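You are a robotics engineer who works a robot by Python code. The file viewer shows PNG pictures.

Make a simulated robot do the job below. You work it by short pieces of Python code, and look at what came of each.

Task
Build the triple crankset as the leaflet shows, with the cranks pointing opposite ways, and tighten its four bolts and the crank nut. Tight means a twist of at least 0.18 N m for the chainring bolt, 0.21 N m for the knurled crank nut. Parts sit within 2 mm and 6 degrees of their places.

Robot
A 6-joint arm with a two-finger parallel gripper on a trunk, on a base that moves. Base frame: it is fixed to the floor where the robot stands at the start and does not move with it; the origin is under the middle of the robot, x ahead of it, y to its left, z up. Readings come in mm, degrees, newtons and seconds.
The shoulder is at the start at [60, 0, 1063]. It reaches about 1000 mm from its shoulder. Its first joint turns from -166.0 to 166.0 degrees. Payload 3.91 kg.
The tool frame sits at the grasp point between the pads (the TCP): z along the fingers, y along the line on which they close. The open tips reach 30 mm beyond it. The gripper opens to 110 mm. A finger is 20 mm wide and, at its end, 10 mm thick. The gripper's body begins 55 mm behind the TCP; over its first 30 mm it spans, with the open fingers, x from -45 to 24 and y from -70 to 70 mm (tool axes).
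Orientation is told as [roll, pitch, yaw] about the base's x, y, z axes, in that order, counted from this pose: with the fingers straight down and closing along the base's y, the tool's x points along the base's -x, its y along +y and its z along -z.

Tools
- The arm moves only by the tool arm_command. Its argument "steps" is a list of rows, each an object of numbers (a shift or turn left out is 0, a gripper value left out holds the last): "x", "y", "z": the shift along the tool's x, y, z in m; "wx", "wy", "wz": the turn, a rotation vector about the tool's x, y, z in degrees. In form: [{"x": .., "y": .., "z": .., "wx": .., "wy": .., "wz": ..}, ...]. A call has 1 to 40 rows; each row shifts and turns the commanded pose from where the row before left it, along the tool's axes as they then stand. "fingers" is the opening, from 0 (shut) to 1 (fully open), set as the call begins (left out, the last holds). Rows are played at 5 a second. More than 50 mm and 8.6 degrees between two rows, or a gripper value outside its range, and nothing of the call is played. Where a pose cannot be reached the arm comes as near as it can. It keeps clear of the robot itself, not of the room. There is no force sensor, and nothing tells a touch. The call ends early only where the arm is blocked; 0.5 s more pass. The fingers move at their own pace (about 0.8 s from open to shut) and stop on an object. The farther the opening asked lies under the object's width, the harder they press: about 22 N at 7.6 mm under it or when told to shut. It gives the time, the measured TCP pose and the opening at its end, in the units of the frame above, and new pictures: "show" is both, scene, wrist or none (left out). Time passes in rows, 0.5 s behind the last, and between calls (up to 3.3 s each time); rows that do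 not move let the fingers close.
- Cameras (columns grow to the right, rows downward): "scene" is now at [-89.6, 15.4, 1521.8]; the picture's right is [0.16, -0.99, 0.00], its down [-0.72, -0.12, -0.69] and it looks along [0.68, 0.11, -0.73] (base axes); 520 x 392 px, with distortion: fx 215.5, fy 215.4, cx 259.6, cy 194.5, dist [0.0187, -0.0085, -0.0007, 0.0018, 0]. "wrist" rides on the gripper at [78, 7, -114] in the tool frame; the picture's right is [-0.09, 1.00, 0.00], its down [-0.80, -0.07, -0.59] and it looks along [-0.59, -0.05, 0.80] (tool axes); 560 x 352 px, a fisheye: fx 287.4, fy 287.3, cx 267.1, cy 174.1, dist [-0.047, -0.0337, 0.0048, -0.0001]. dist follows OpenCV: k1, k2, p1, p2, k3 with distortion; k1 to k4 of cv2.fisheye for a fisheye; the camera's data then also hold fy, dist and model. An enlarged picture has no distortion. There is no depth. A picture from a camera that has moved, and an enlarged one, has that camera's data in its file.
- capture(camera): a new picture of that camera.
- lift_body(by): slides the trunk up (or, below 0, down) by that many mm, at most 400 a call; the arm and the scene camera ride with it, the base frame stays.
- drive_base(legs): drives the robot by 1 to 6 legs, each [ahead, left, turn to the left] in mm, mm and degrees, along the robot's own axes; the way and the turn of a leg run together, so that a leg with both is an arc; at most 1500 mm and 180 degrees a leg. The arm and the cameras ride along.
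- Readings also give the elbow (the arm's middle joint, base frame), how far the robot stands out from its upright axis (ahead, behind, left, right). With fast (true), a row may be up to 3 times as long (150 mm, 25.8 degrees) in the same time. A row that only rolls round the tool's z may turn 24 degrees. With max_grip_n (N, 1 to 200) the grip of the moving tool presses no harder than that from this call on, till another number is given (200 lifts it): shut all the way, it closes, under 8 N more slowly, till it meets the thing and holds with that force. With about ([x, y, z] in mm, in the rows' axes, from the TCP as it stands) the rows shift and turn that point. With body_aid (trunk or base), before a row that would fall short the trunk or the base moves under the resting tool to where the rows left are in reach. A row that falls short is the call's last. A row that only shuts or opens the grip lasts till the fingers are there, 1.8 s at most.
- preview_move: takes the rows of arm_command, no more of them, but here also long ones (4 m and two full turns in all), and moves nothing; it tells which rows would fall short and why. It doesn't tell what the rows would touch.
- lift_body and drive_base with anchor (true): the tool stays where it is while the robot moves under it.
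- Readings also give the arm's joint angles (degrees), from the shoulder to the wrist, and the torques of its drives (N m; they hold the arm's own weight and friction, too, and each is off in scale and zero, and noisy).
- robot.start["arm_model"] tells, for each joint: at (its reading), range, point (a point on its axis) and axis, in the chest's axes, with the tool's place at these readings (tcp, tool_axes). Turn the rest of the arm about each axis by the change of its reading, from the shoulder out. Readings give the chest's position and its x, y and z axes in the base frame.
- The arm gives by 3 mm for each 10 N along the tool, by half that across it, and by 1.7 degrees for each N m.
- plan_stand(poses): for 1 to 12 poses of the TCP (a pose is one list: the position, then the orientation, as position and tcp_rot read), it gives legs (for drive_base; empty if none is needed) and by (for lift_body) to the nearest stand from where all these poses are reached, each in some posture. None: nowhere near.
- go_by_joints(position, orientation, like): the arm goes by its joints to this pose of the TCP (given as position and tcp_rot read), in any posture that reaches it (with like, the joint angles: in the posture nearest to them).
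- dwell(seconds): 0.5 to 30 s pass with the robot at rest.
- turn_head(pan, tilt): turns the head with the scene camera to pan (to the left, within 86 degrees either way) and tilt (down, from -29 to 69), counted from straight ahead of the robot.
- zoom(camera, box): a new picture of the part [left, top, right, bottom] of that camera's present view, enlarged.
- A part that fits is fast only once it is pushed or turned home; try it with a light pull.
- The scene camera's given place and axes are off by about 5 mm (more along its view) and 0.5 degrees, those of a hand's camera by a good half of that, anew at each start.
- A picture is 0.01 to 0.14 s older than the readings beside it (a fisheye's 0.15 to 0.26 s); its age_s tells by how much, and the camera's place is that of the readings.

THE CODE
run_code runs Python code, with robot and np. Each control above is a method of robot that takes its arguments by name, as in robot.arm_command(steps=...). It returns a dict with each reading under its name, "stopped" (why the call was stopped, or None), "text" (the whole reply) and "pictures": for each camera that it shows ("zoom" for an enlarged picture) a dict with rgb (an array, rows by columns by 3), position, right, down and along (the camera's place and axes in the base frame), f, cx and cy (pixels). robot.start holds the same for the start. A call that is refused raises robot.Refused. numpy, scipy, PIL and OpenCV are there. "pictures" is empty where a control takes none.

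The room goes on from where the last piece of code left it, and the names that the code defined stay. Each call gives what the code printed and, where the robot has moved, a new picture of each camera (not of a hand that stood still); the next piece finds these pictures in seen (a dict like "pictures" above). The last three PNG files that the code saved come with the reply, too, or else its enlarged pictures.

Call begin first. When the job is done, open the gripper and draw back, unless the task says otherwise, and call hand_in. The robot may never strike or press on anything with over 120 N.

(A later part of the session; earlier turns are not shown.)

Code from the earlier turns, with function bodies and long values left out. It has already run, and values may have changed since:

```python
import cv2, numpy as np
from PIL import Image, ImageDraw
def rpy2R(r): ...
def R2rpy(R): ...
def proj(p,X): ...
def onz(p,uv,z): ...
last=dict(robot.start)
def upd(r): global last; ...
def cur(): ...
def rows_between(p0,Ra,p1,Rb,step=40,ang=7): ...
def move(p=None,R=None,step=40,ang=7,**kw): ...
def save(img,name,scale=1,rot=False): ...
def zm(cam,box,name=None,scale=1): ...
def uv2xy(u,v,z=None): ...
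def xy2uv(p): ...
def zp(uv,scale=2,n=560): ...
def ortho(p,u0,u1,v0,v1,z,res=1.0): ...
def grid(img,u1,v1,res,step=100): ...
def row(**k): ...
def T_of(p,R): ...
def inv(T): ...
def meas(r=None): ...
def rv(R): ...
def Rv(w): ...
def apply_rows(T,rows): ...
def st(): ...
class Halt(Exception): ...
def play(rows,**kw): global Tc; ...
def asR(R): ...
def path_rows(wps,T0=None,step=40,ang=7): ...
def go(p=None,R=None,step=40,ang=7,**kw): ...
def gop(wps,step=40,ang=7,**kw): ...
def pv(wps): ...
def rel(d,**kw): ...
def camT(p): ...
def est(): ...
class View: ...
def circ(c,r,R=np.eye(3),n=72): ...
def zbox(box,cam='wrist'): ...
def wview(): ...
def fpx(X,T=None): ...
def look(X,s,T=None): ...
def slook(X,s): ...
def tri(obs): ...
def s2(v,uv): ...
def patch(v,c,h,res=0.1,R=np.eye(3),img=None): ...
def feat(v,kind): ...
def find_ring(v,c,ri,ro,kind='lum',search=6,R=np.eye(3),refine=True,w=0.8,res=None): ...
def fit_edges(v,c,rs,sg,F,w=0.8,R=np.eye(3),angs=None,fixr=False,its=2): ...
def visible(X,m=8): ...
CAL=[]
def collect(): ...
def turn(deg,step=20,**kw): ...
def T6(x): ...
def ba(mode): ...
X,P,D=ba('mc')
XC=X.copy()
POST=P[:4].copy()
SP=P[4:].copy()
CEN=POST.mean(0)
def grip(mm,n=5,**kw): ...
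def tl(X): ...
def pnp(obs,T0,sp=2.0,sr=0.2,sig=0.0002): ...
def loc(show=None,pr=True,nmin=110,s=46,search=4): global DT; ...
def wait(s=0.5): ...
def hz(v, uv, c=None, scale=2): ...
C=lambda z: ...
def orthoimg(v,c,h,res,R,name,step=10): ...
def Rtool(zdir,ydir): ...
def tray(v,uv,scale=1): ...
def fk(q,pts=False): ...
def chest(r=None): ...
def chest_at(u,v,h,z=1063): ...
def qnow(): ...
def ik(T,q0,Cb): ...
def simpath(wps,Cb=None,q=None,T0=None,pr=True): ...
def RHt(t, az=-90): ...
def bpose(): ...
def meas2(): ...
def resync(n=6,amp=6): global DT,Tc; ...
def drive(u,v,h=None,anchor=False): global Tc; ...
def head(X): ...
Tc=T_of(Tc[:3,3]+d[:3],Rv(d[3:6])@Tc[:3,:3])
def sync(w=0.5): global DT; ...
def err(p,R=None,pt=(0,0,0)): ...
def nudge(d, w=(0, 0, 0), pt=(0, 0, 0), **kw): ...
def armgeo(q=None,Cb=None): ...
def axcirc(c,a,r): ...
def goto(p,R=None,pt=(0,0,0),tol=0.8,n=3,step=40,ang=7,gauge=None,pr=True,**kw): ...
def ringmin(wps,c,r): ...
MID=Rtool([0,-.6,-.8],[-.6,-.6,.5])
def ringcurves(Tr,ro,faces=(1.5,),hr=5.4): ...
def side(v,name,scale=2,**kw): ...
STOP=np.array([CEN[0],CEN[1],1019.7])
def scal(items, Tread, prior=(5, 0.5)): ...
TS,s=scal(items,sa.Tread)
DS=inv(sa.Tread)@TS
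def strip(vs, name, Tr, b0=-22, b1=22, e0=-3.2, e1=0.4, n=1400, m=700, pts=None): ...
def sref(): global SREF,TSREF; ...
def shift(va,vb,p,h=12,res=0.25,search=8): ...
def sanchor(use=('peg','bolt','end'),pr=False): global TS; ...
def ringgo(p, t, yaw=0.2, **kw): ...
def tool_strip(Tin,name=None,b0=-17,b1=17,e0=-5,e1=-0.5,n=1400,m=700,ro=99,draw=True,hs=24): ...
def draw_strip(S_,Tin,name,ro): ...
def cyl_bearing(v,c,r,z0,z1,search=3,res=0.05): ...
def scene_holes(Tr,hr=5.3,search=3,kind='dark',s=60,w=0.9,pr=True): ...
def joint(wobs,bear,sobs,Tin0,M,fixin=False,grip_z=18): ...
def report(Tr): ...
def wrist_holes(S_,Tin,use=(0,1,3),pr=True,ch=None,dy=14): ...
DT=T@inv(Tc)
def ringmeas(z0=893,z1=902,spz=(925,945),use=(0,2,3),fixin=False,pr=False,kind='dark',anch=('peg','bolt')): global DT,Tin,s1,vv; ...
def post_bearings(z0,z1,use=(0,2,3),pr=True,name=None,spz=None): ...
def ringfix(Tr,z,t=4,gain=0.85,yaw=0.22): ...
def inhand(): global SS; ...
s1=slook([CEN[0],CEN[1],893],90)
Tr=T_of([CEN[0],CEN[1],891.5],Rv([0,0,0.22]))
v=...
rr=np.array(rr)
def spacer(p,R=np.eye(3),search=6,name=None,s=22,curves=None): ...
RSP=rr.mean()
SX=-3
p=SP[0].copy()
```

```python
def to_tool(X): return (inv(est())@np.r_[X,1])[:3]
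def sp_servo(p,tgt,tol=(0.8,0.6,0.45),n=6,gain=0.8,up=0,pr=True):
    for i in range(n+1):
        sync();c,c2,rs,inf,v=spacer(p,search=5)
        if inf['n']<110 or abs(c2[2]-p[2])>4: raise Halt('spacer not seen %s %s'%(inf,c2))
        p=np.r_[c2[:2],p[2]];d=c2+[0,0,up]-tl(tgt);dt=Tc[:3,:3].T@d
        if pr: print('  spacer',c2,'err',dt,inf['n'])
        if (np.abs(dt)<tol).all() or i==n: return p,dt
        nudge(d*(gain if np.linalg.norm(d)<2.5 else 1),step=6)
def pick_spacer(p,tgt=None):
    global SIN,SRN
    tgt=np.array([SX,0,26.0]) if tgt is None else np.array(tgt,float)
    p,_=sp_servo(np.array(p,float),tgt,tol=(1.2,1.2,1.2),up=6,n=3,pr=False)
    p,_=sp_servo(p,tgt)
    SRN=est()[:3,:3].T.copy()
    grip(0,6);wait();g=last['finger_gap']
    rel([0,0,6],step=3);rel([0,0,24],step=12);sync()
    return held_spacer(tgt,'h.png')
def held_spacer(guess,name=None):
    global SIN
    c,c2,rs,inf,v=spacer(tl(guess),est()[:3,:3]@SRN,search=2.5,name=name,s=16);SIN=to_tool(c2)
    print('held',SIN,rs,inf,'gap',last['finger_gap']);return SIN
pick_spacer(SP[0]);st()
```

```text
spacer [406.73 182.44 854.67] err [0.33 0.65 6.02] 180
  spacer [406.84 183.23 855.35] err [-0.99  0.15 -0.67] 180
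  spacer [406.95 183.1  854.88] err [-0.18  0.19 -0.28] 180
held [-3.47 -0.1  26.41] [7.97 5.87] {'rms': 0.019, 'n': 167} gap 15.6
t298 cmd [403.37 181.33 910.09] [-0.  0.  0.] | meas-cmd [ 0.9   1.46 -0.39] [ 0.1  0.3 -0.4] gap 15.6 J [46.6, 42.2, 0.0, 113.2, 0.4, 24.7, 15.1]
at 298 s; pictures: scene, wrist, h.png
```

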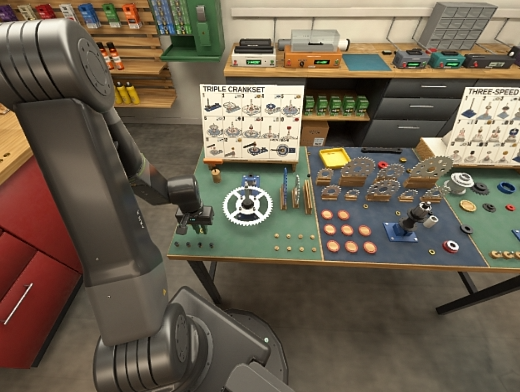

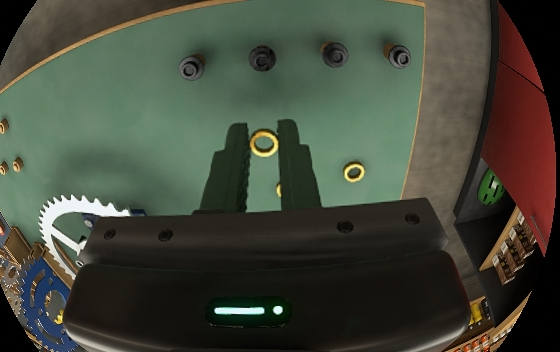

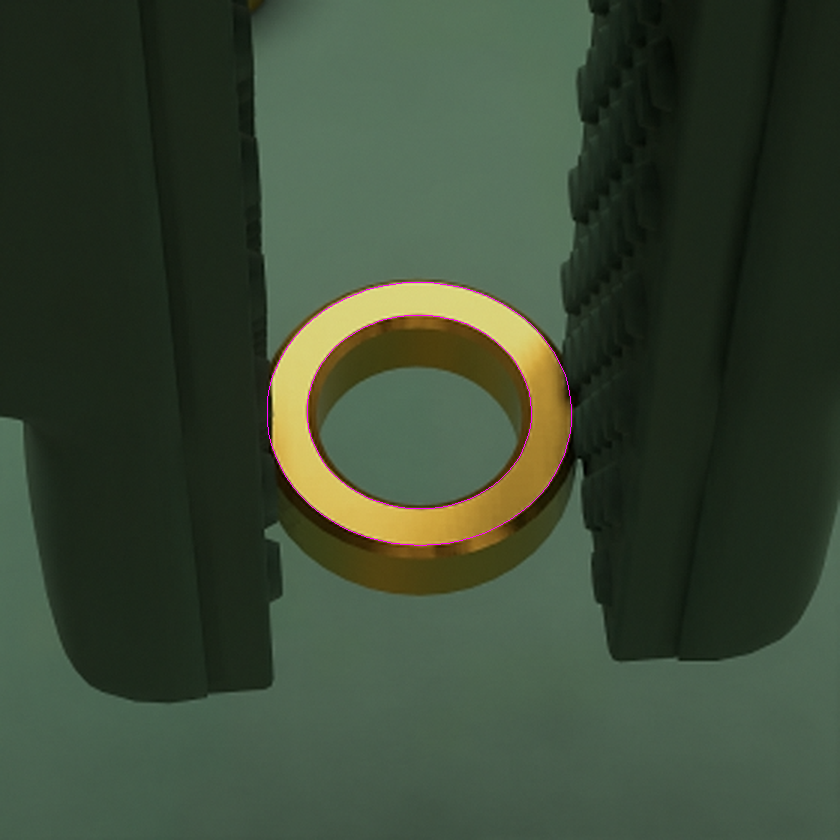

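```python
def loc2(name=None,skip=(),search=3,pr=False,ri=3.6):
    global DT
    sync();E=est();v=look(CEN,46);obs=[]
    for i,p in enumerate(POST):
        if i in skip: continue
        c,inf=find_ring(v,p,3.6,4.55,'min',search=search,w=0.4)
        ok=inf['n']>100 and abs(inf['r'][0]-4.55)<0.12 and abs(inf['r'][1]-3.6)<0.15 and inf['score']>20
        if pr: print('  ',i,c-p,inf,ok)
        if ok: obs.append((p,v.rc(v.proj(c))))
    if len(obs)>=2:
        T,e=pnp(obs,E,0.7,0.12);DT=T@inv(Tc);v.T=T@XC
    else: e=99
    v.n=len(obs);v.e=e
    if name: v.show(name,1.5,pts=POST)
    return v
PSI={2:25,3:-65,0:115,1:-155}
def over_post(i,pt,R=None,zs=1075):
    R=rpy2R([0,0,PSI[i]]) if R is None else R
    if Tc[2,3]<zs-5: go([Tc[0,3],Tc[1,3],zs])
    p=np.r_[POST[i,:2],0]-R@pt;p[2]=max(zs,Tc[2,3])
    y0=R2rpy(Tc[:3,:3])[2];y1=R2rpy(R)[2]
    go(p,rpy2R([0,0,(y0+y1)/2]),ang=8.5);go(p,R,ang=8.5)
    p[2]=975;go(p,R,step=30);v=loc2();nudge(np.r_[(POST[i]-tl(pt))[:2],0]);v=loc2('a.png',pr=True)
    print('n',v.n,'spindle in tool',to_tool(STOP),'pt-post',tl(pt)-POST[i])
SB=SIN+[0,0,4.2]
over_post(2,SB);st()
```

```text
0 [-0.47 -0.05  0.  ] {'score': 21.61225128173828, 'rms': 0.071, 'n': 107, 'r': array([4.77, 3.36])} False
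   1 [-0.38  0.31  0.  ] {'score': 111.1384048461914, 'rms': 0.008, 'n': 180, 'r': array([4.55, 3.62])} True
   2 [-0.42  0.12  0.  ] {'score': 87.5024185180664, 'rms': 0.014, 'n': 180, 'r': array([4.54, 3.63])} True
   3 [-0.52  0.23  0.  ] {'score': 105.59515380859375, 'rms': 0.015, 'n': 180, 'r': array([4.54, 3.62])} True
n 3 spindle in tool [ 32.43 -12.62 -43.23] pt-post [ 0.46 -0.28 38.23]
t304 cmd [552.57  47.8  975.  ] [-0.  0. 25.] | meas-cmd [-0.75  3.68  1.3 ] [ 0.18  0.08 -0.1 ] gap 15.5 J [65.9, 44.9, 0.0, 85.0, 0.2, 50.0, -29.2]
at 304 s; pictures: scene, wrist, a.png
```

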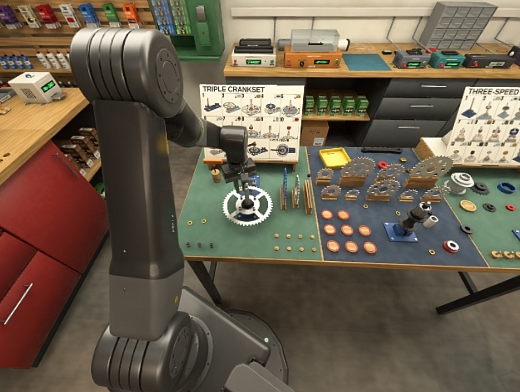

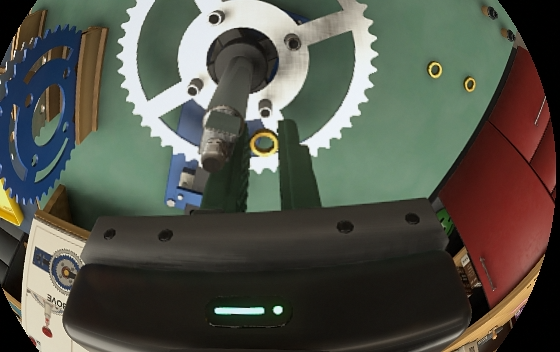

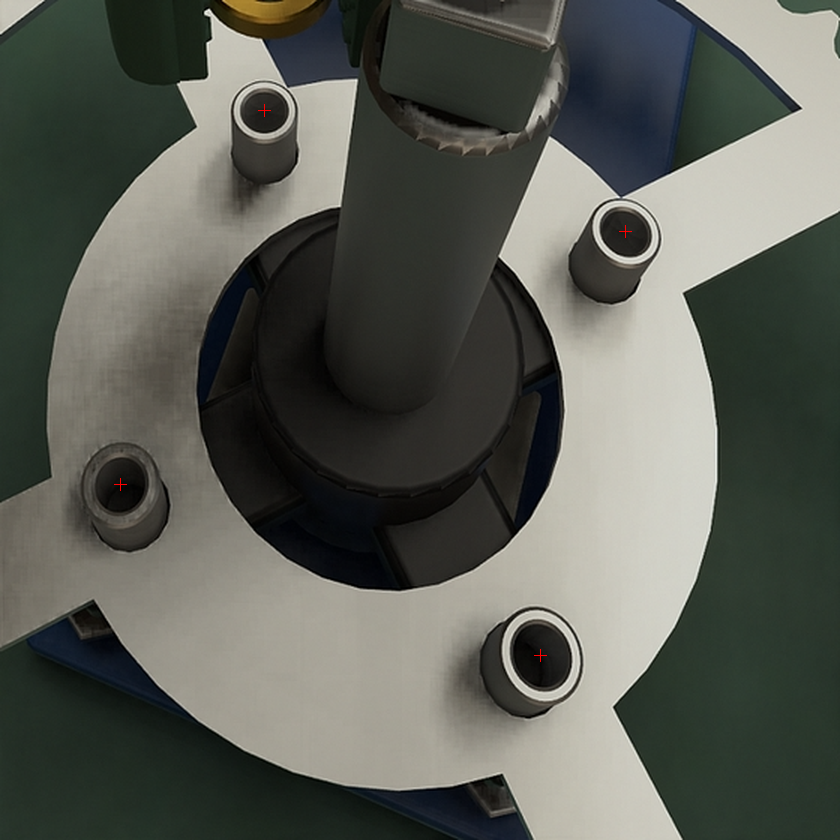

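```python
def spindle_gap(T=None):
    T=est() if T is None else T;Ti=inv(T);m=1e9
    for z in np.arange(910,1020.1,2):
        r=8.5 if z<=1008 else 4;q=(Ti@np.array([CEN[0],CEN[1],z,1]))[:3]
        for lo,hi in (([-24,-54.5,-112],[24,54.5,-56]),([-45,-18,-105],[-24,18,-56]),([-10,-25,-56],[10,25,30]),([-35,-35,-200],[35,35,-110]),([30,-5,-150],[70,22,-112]),([68,-8,-145],[108,26,-102])):
            d=np.maximum(np.maximum(np.array(lo)-q,q-np.array(hi)),0)
            m=min(m,np.hypot(max(np.hypot(d[0],d[1])-r,0),d[2]) if np.hypot(d[0],d[1])>r or d[2]>0 else np.hypot(d[0],d[1])-r)
    return m
def pose_at(p,R,pt): return T_of(np.array(p,float)-R@np.array(pt,float),R)
for a,t in [(20,0),(17,4),(20,4),(20,5)]:
    print(a,t,[round(spindle_gap(pose_at([POST[2,0],POST[2,1],z],rpy2R([0,t,45-a]),SB)),1) for z in (915,903,894)])
def pt_servo(tgt,pt,tol=0.35,ztol=0.8,n=6,gain=0.6,skip=(),pr=True):
    for i in range(n+1):
        v=loc2(skip=skip);d=np.array(tgt,float)-tl(pt)
        if pr: print('  n',v.n,'e%.1f'%v.e,'err',d)
        if (np.hypot(d[0],d[1])<tol and abs(d[2])<ztol) or i==n: return d
        g=np.where(np.abs(d)>1.5,1,gain);nudge(d*g,pt=pt,step=6)
Rp=rpy2R([0,4,27]);nudge([0,0,0],rv(Rp@Tc[:3,:3].T),SB)
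pt_servo(POST[2]+[0,0,14],SB,tol=1,ztol=2,n=2);print(spindle_gap())
pt_servo(POST[2]+[0,0,2],SB,skip=(2,));print(spindle_gap())
v=look(tl(SB),22);v.show('a.png',1.5,curves=[circ(POST[2],5)])
s1=slook(POST[2]+[0,0,40],80);s1.show('b.png')
```

```text
20 0 [np.float64(-0.3), np.float64(-0.3), np.float64(-0.3)]
17 4 [np.float64(6.5), np.float64(6.5), np.float64(6.5)]
20 4 [np.float64(5.8), np.float64(5.8), np.float64(5.9)]
20 5 [np.float64(7.4), np.float64(7.4), np.float64(7.4)]
  n 4 e0.3 err [ -1.09   0.09 -24.07]
  n 3 e0.5 err [-1.4   1.12  1.85]
  n 3 e0.4 err [-0.32  0.46 -0.5 ]
7.250629462212361
  n 3 e0.4 err [ -0.29   0.46 -12.49]
  n 3 e0.4 err [1.03 0.28 0.01]
  n 3 e0.4 err [ 0.93  0.26 -0.05]
  n 3 e0.5 err [-0.01 -0.2   0.36]
6.603596983479892
at 312 s; pictures: scene, wrist, a.png, b.png
```

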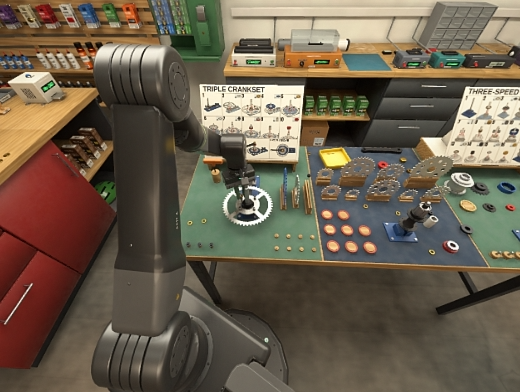

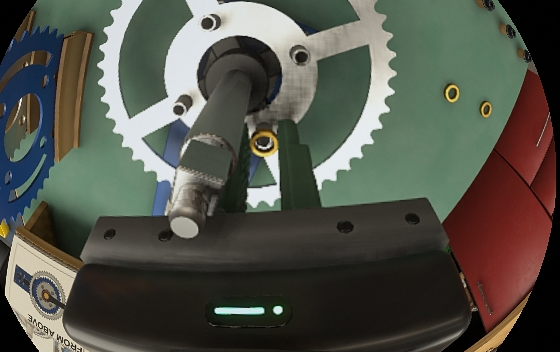

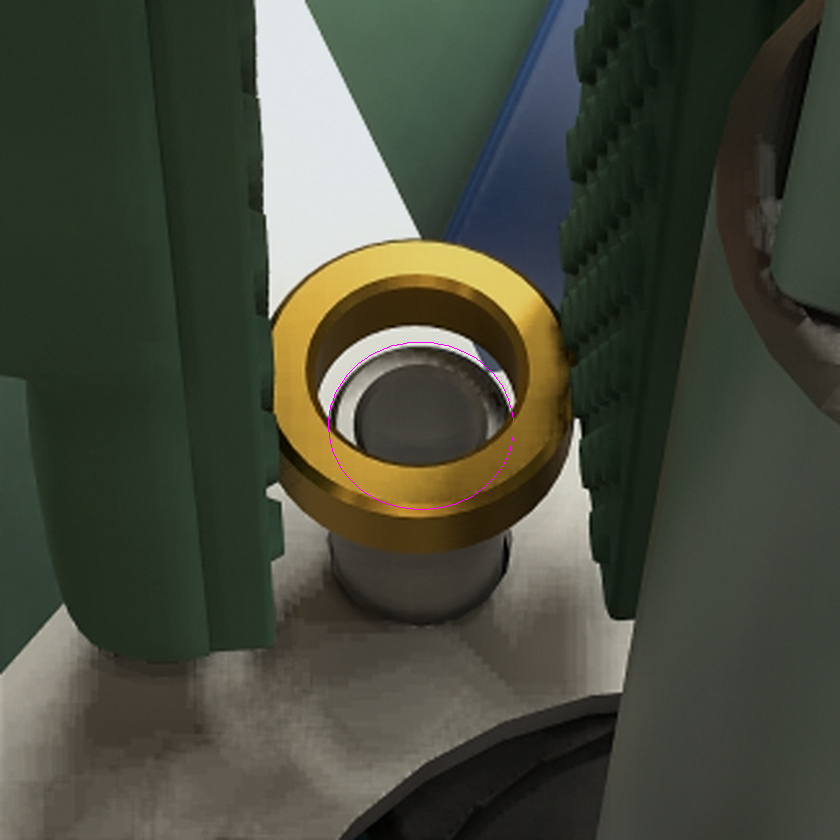

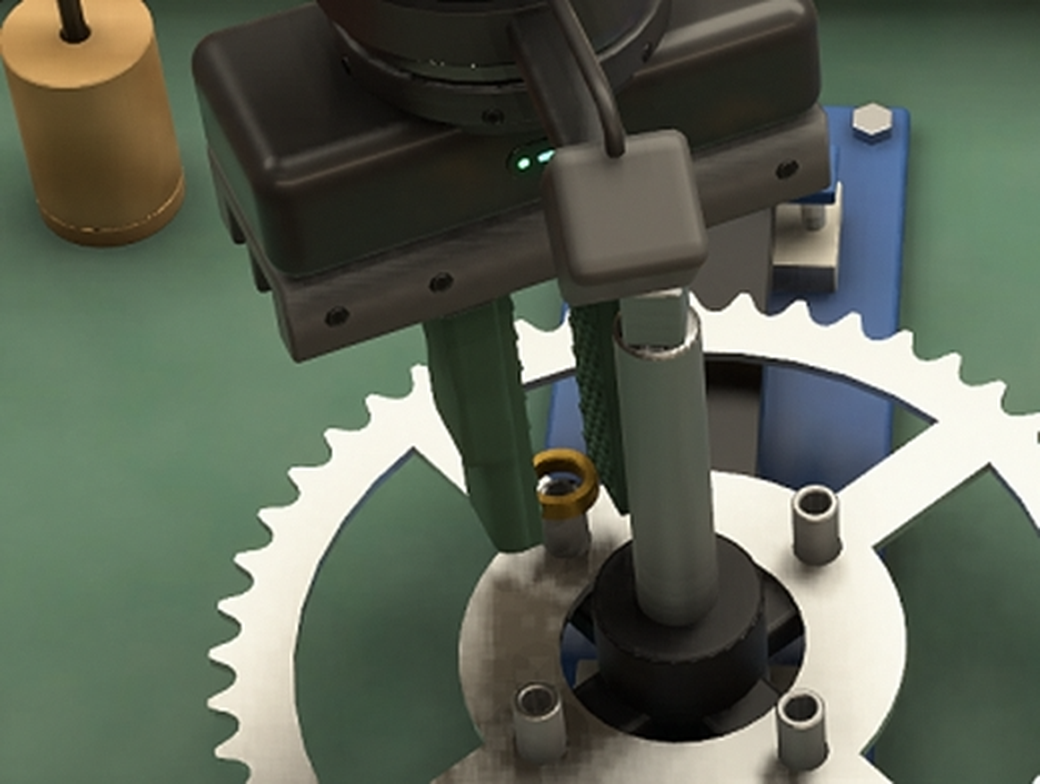

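```python
S0=SIN.copy()
nudge([0,0,-3.5],step=1.2);loc2(skip=(2,));print(tl(SB)-POST[2]);held_spacer(S0)
nudge([0,0,-5],step=1.7);loc2(skip=(2,));print(tl(SB)-POST[2],spindle_gap());held_spacer(S0,'a.png');st()
```

```text
[-0.2  -0.37 -1.44]
held [-3.5  -0.01 26.4 ] [7.99 5.89] {'rms': 0.018, 'n': 153} gap 15.5
[ 0.08 -0.2  -5.97] 6.381877701633159
held [-3.5  -0.01 26.41] [7.99 5.89] {'rms': 0.019, 'n': 150} gap 15.5
t315 cmd [554.03  49.99 931.93] [-0.  4. 27.] | meas-cmd [-1.55  0.69  1.17] [0.18 0.31 0.08] gap 15.5 J [65.0, 50.7, 0.0, 83.6, -2.4, 49.3, -28.7]
at 315 s; pictures: scene, wrist, a.png
```

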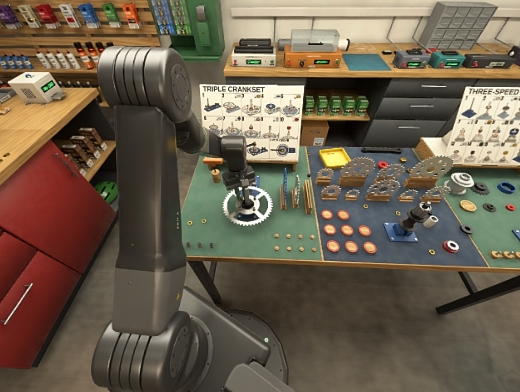

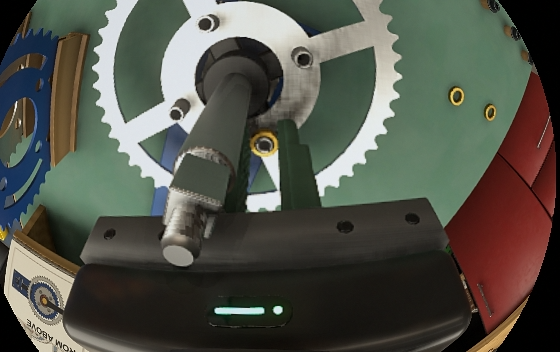

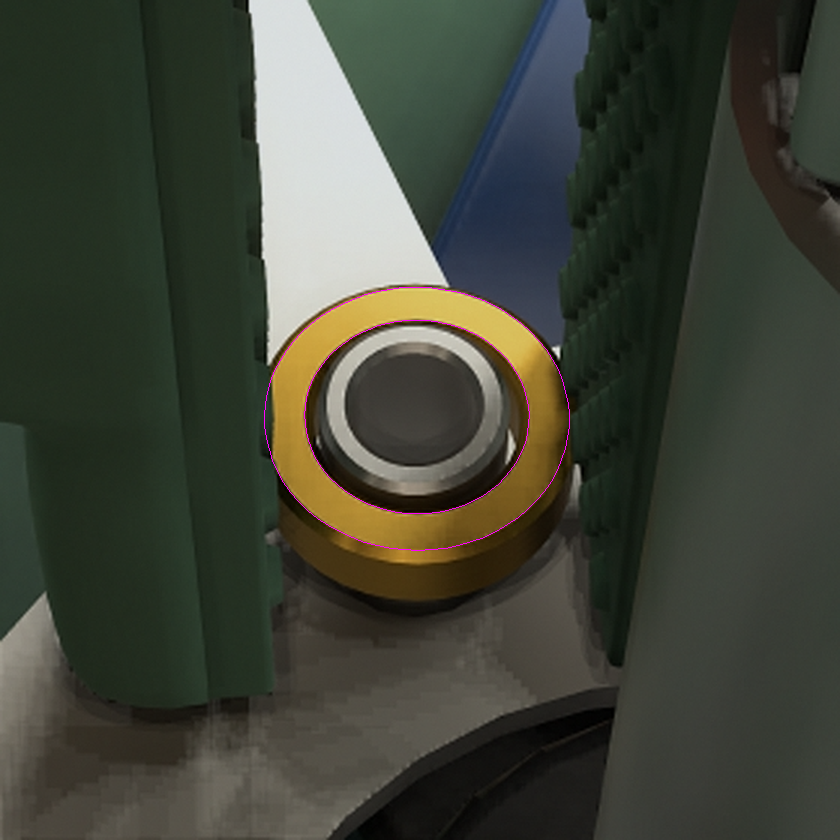

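```python
def seat_check(i,z,name='a.png'):
    v=loc2(skip=(i,));p=np.r_[POST[i,:2],z]
    c,c2,rs,inf,v=spacer(p,search=1.0,name=name,s=18,curves=[circ(p,8.0)])
    print('seat',c-p,'z by size %.1f'%c2[2],rs,inf)
nudge([0,0,-5.5],step=2);grip(23,5);wait()
rel([0,0,20],step=7);rel([0,0,45],step=15);seat_check(2,897.5);st()
```

```text
seat [0.02 0.11 0.  ] z by size 898.1 [8.02 5.9 ] {'rms': 0.016, 'n': 119}
t321 cmd [554.03  49.99 991.43] [-0.  4. 27.] | meas-cmd [-0.56  0.02  0.27] [-0.18 -0.09  0.11] gap 22.4 J [64.9, 44.7, 0.0, 82.5, -2.7, 56.1, -28.6]
at 321 s; pictures: scene, wrist, a.png
```

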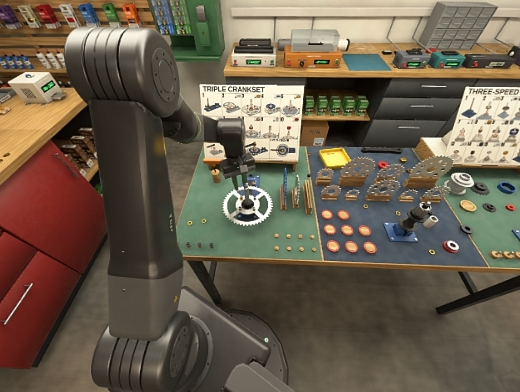

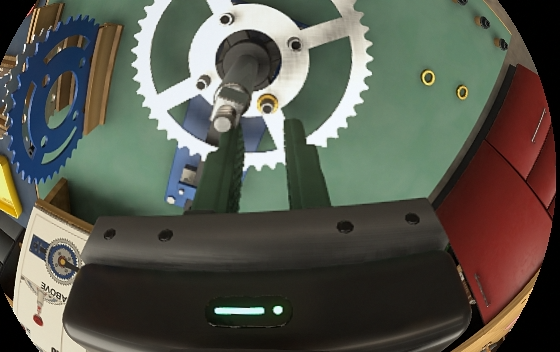

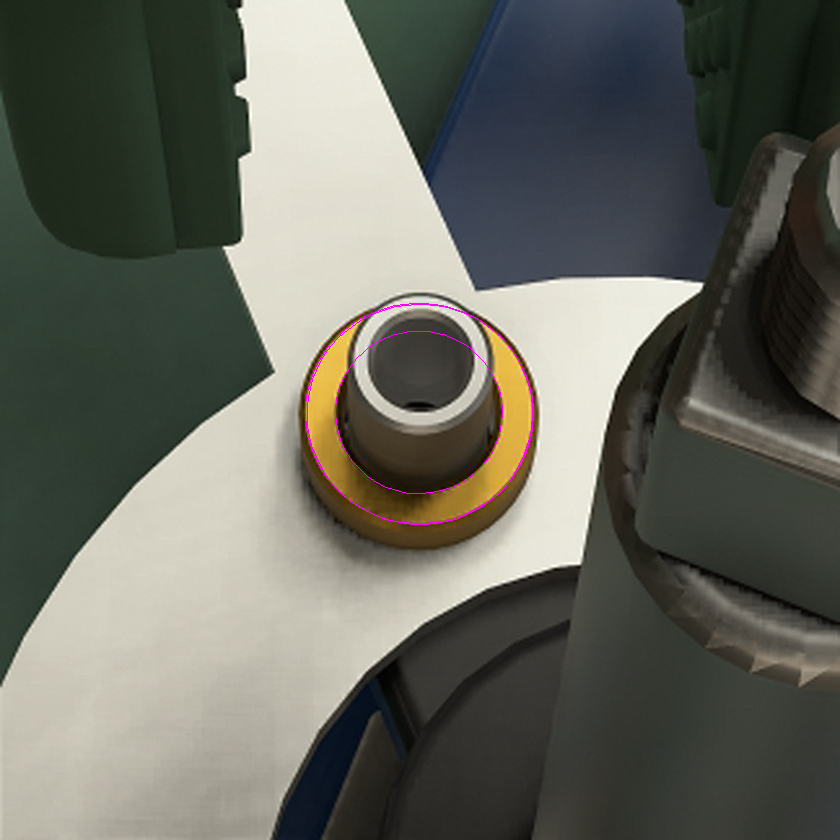

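```python
SX=3.0
PSI={2:27,3:-63,0:117,1:-153}
def up(z=1075):
    if Tc[2,3]<z-2: go([Tc[0,3],Tc[1,3],z],step=30)
def yawgo(p,R,step=40):
    y0=R2rpy(Tc[:3,:3])[2];R=asR(R);y1=R2rpy(R)[2];p0=Tc[:3,3].copy();p=np.array(p,float)
    if abs(y1-y0)>120: gop([((p0+p)/2,[0,0,(y0+y1)/2]),(p,R)],ang=8.5,step=step)
    else: go(p,R,ang=8.5,step=step)
def fetch_spacer(p,yaw=0,zs=1075,tilt=0):
    up(zs);R=rpy2R([0,tilt,yaw]);tgt=np.array([SX,0,26.0]);q=np.array(p,float)-R@tgt
    yawgo([q[0],q[1],zs],R);grip(26,2);go(q+[0,0,30],step=35)
    pick_spacer(p)
def place_spacer(i,ztop,tilt=2):
    SB=SIN+SRN@[0,0,-4.2];S0=SIN.copy();R=rpy2R([0,tilt,PSI[i]]);up()
    q=POST[i]-R@SB;yawgo([q[0],q[1],1075],R);go([q[0],q[1],978],step=30)
    pt_servo(POST[i]+[0,0,36],SB,tol=1.5,ztol=5,n=2,pr=False)
    g=spindle_gap(pose_at(POST[i]-[0,0,12],est()[:3,:3],SB));print('gap',g)
    if g<4.5: raise Halt('spindle gap')
    pt_servo(POST[i]+[0,0,14],SB,tol=1,ztol=2,n=2,pr=False)
    d=pt_servo(POST[i]+[0,0,2],SB,skip=(i,),tol=0.45,n=8)
    if np.hypot(d[0],d[1])>0.7: raise Halt('not aligned')
    for dz in (3.5+d[2]*-1,3.5):
        nudge([0,0,-dz],step=1.3);loc2(skip=(i,));print(tl(SB)-POST[i]);held_spacer(S0,'h.png')
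        if np.linalg.norm(SIN-S0)>0.8: raise Halt('spacer moved in the jaws')
    rest=tl(SB)[2]-(ztop-4.5+2.0)
    if rest>1: nudge([0,0,-rest],step=2)
    grip(23,5);wait();rel([0,0,20],step=7);rel([0,0,45],step=15);seat_check(i,ztop)
fetch_spacer(SP[1]);place_spacer(3,897.5);st()
```

```text
spacer [467.54 194.35 854.79] err [0.54 0.32 4.92] 171
  spacer [467.74 194.78 854.47] err [0.54 0.29 0.34] 169
held [ 3.64 -0.07 25.33] [8.03 5.91] {'rms': 0.01, 'n': 161} gap 16.0
gap 10.500063482831514
  n 3 e0.2 err [  0.34  -0.53 -11.66]
  n 3 e0.1 err [-0.15 -0.91 -2.  ]
  n 3 e0.2 err [-0.03  0.62  0.51]
  n 3 e0.2 err [0.17 0.07 0.16]
[ 0.2  -0.02 -1.38]
held [ 3.63 -0.08 25.35] [7.99 5.89] {'rms': 0.008, 'n': 174} gap 16.0
[ 0.54  0.19 -4.72]
held [ 3.63 -0.08 25.35] [7.99 5.89] {'rms': 0.009, 'n': 166} gap 16.0
seat [0.28 0.04 0.  ] z by size 897.9 [8.  5.9] {'rms': 0.019, 'n': 108}
t359 cmd [557.24  -7.48 987.59] [ -0.   2. -63.] | meas-cmd [0.41 1.66 1.01] [ 0.27  0.14 -0.  ] gap 22.9 J [72.5, 46.0, 0.0, 79.6, 2.1, 55.7, 51.1]
at 359 s; pictures: scene, wrist, h.png, a.png
```

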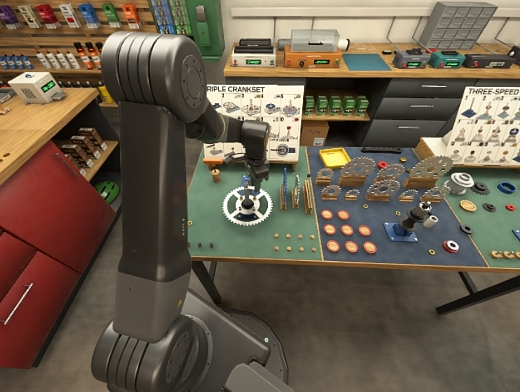

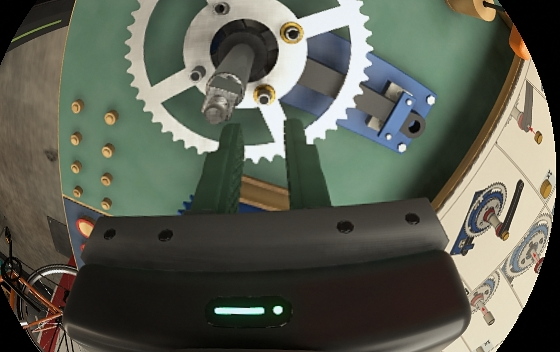

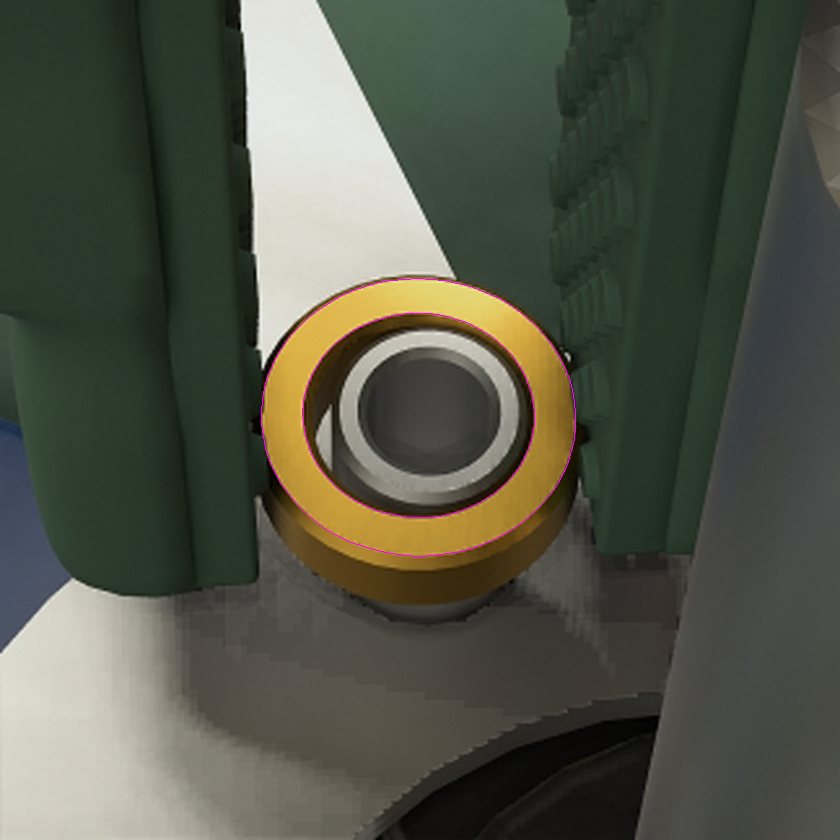

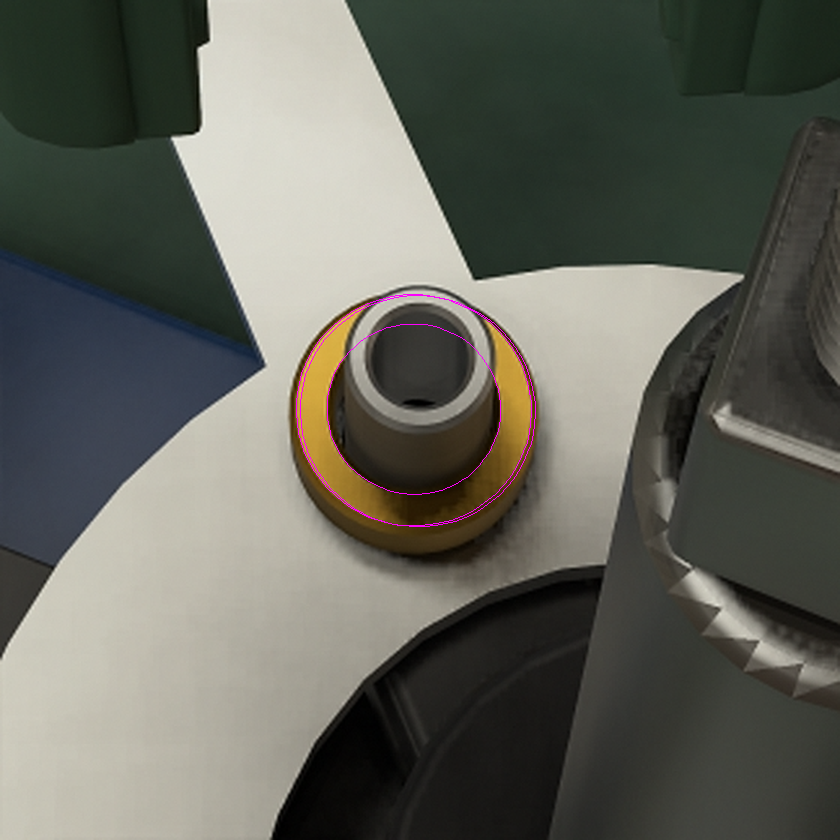

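```python
fetch_spacer(SP[2]);place_spacer(0,897.5);st()
```

```text
spacer [455.09 247.25 854.09] err [-0.6  -0.4   5.53] 171
  spacer [454.79 247.16 854.46] err [-0.46  0.34  0.15] 171
held [ 2.76 -0.04 25.99] [7.99 5.89] {'rms': 0.009, 'n': 161} gap 16.1
gap 9.489048033680717
  n 3 e0.2 err [  0.79  -0.81 -11.36]
  n 3 e0.3 err [-0.24  0.03  0.16]
[ 0.51 -0.38 -2.47]
held [ 2.83 -0.14 26.46] [8.4  5.43] {'rms': 0.056, 'n': 90} gap 16.1
[ 0.23  0.   -5.47]
held [ 4.31  0.14 27.77] [8.1 5.6] {'rms': 0.126, 'n': 49} gap 15.7
Traceback (most recent call last):
  File "code58", line 2, in <module>
    fetch_spacer(SP[2]);place_spacer(0,897.5);st()
                        ~~~~~~~~~~~~^^^^^^^^^
  File "code57", line 25, in place_spacer
    if np.linalg.norm(SIN-S0)>0.8: raise Halt('spacer moved in the jaws')
                                   ^^^^^^^^^^^^^^^^^^^^^^^^^^^^^^^^^^^^^^
Halt: spacer moved in the jaws
at 390 s; pictures: scene, wrist, h.png
```

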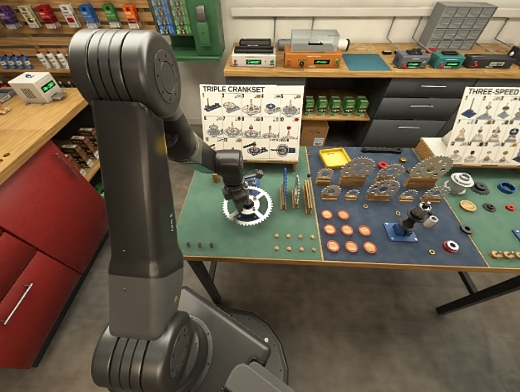

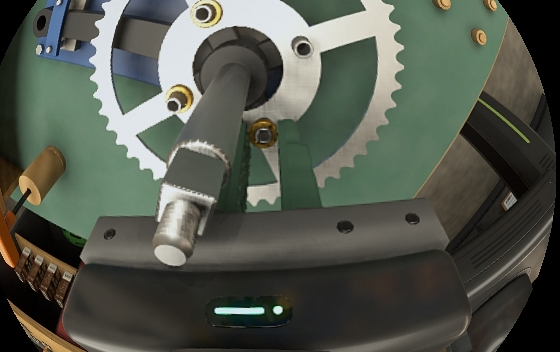

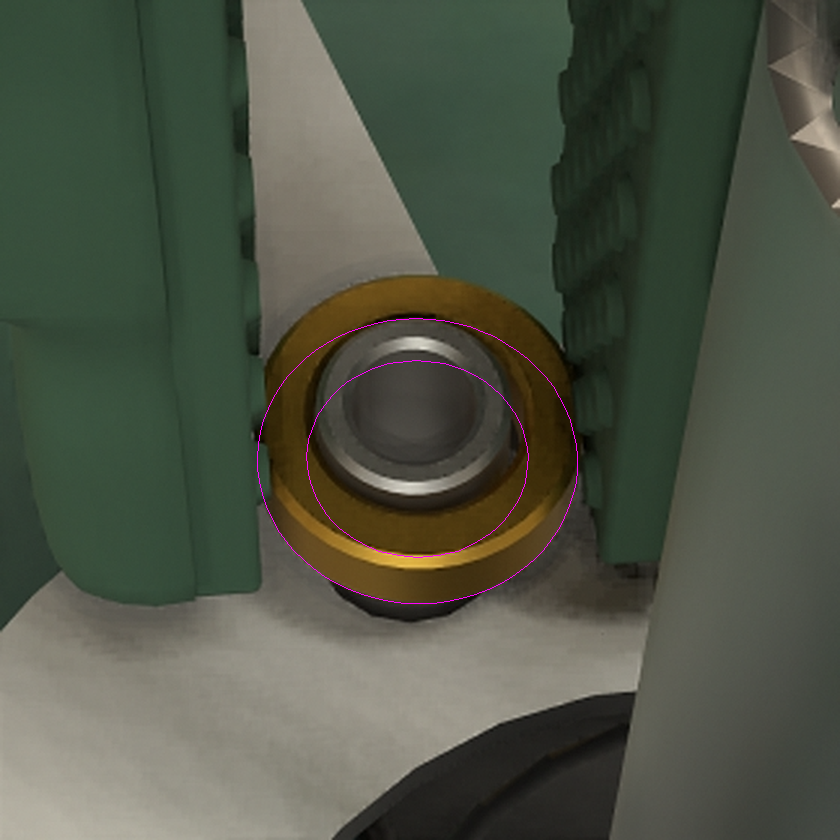

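```python
def held_spacer(guess,name=None,keep=False):
    global SIN
    c,c2,rs,inf,v=spacer(tl(guess),est()[:3,:3]@SRN,search=2.5,name=name,s=16)
    good=inf['n']>125 and inf['rms']<0.035 and abs(rs[0]-rs[1]-2.11)<0.15
    if good: SIN=to_tool(c2)
    print('held',to_tool(c2),rs,inf,'good',good,'gap',last['finger_gap']);return SIN
nudge([0,0,-7],step=2);grip(23,5);wait();rel([0,0,20],step=7);rel([0,0,45],step=15);seat_check(0,897.5)
up(1180);st()
simpath([([480,-200,1180],[0,0,0]),([540,-430,1180],[0,0,0])])
```

```text
seat [ 0.27 -0.26  0.  ] z by size 886.6 [7.94 5.25] {'rms': 0.124, 'n': 53}
t397 cmd [ 500.04   54.38 1180.  ] [  0.   2. 117.] | meas-cmd [-0.93  1.68  1.  ] [-0.  -0.  -0.1] gap 23.0 J [64.7, 22.7, 0.0, 82.5, -1.9, 73.7, -119.4]
[ 480. -200. 1180.] q [ 94.  35.  64.   0.  81. -32.] margin 34 err 0.0 min|J5| 74 elbow [ 221.   41. 1491.] wrist [ 480. -200. 1385.]
[ 540. -430. 1180.] q [106.  77. -15.   0. 116. -45.] margin -17 err 9.1 min|J5| 85 elbow [ 335. -135. 1259.] wrist [ 532. -421. 1383.]
at 397 s; pictures: scene, wrist, a.png
```

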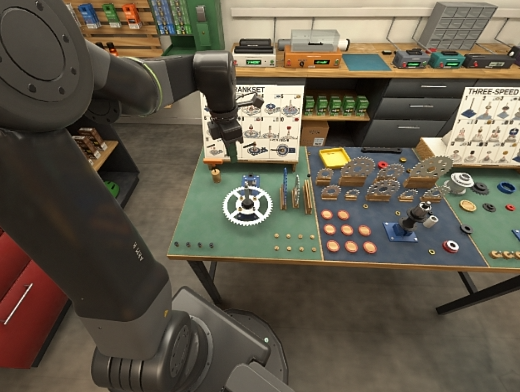

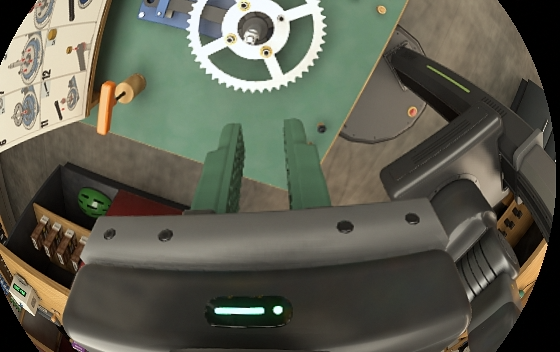

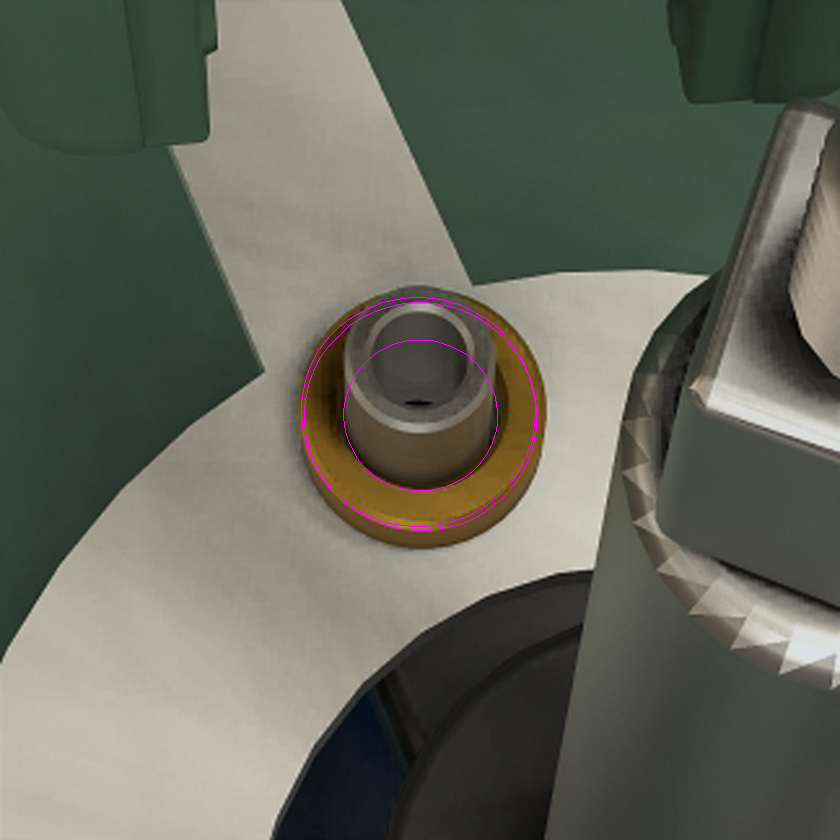

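```python
go([430,0,1200],[0,0,40],ang=8.5)
drive(15,-270,50);st()
resync()
head([600,-520,850])
go([470,-520,1200],[0,0,0]);sync();st()
M1=look([520,-560,850],200);M1.show('a.png')
```

```text
base [  19.65 -259.95   49.8 ] None
t404 cmd [ 406.41 -445.54 1201.06] [ 0.24 -0.13 28.22] | meas-cmd [ 0.16 -0.07  0.74] [ 0.04  0.05 -0.02] gap 23.0 J [74.0, 16.1, 0.0, 87.3, 0.2, 76.6, -52.5]
resync [1.07 0.44 0.32 0.01 0.06 0.08] sd [0.62 0.7  0.46 0.05 0.08 0.1 ]
t414 cmd [ 470. -520. 1200.] [-0.  0. -0.] | meas-cmd [-0.36 -2.09  0.3 ] [ 0.2  0.1 -0.1] gap 23.0 J [78.9, 28.1, 0.0, 71.4, 0.1, 80.6, -29.2]
at 414 s; pictures: scene, wrist, a.png
```

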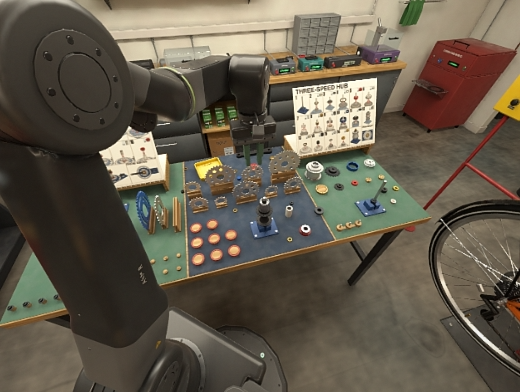

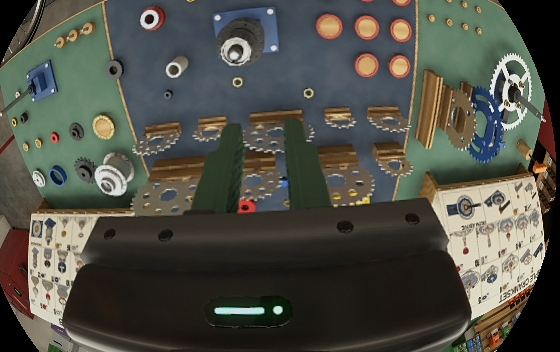

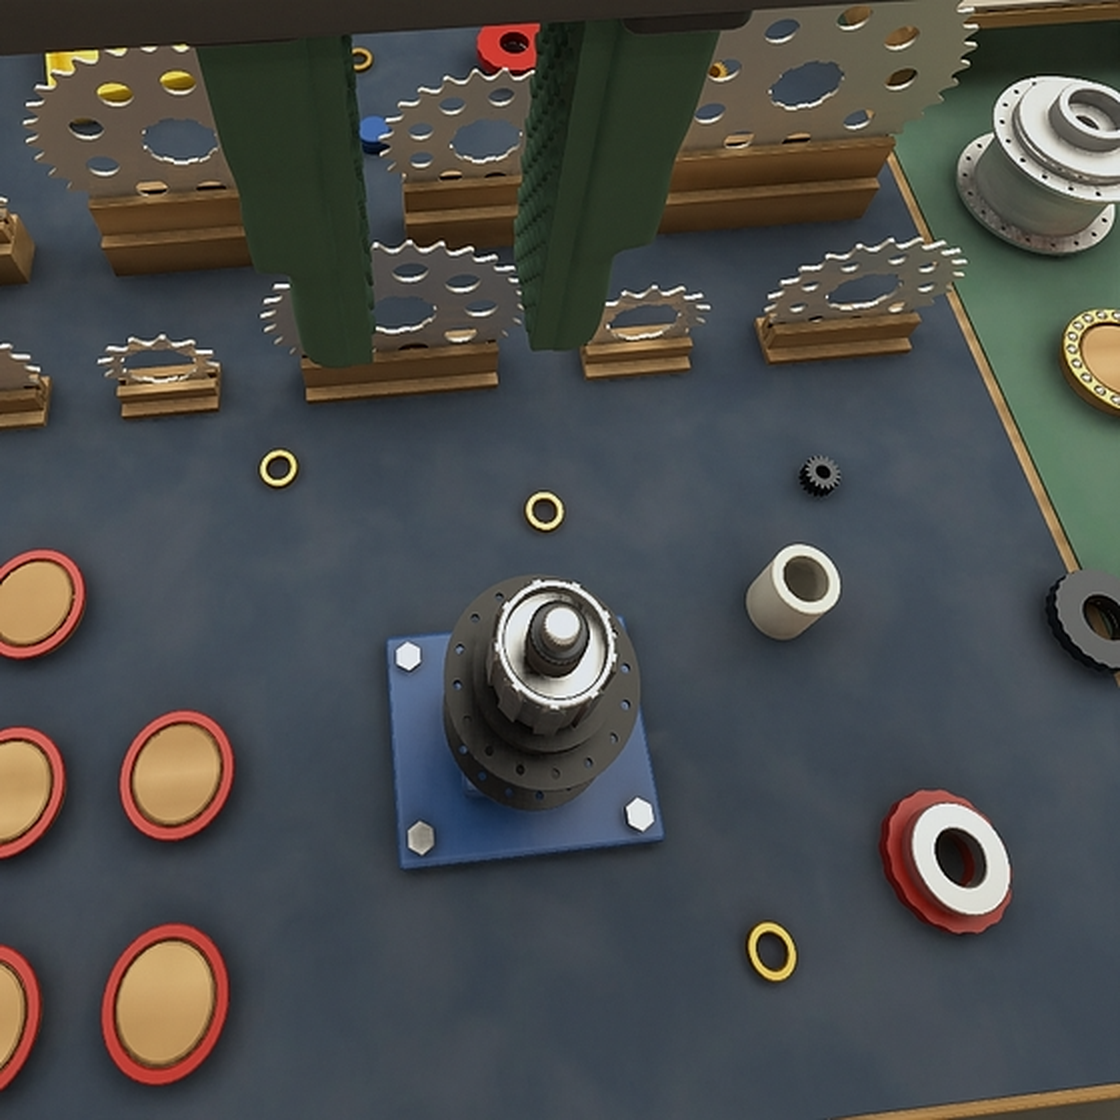

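```python
for nm,uv,z in [('spA',(772,951),854.5),('spB',(545,511),854.5),('spC',(279,468),854.5),('spD',(361,60),854.5),('cup1',(961,858),875),('sleeve',(806,579),900),('rack front L',(307,403),850),('rack front R',(497,386),850),('rack back L',(115,274),850),('rack back R',(868,216),850),('plate',(402,868),850),('plate',(625,620),856)]:
    print(nm,M1.onz(M1.px(uv),z))
def sv(X,s):
    v=slook(X,s);v.T=v.Tread@DS;return v
s1=sv([620,-540,920],260);s1.show('a.png')
RU=np.array([[0,-1,0],[0,0,1],[-1,0,0]]).T*1.0
orthoimg(s1,[622,-540,930],290,0.5,RU,'b.png',50);orthoimg(s1,[707,-540,930],290,0.5,RU,'c.png',50)
for n in 'bc': Image.open(n+'.png').crop((0,280,1161,820)).save(n+'.png')
```

```text
spA [ 374.08 -631.03  854.5 ]
spB [ 535.41 -574.33  854.5 ]
spC [ 565.43 -456.37  854.5 ]
spD [ 813.47 -504.87  854.5 ]
cup1 [ 394.57 -699.75  875.  ]
sleeve [ 486.16 -664.56  900.  ]
rack front L [ 598.01 -469.11  850.  ]
rack front R [ 598.73 -560.88  850.  ]
rack back L [ 678.51 -370.42  850.  ]
rack back R [ 679.41 -772.93  850.  ]
plate [ 409.98 -501.88  850.  ]
plate [ 487.06 -600.52  856.  ]
at 414 s; pictures: a.png, b.png, c.png
```

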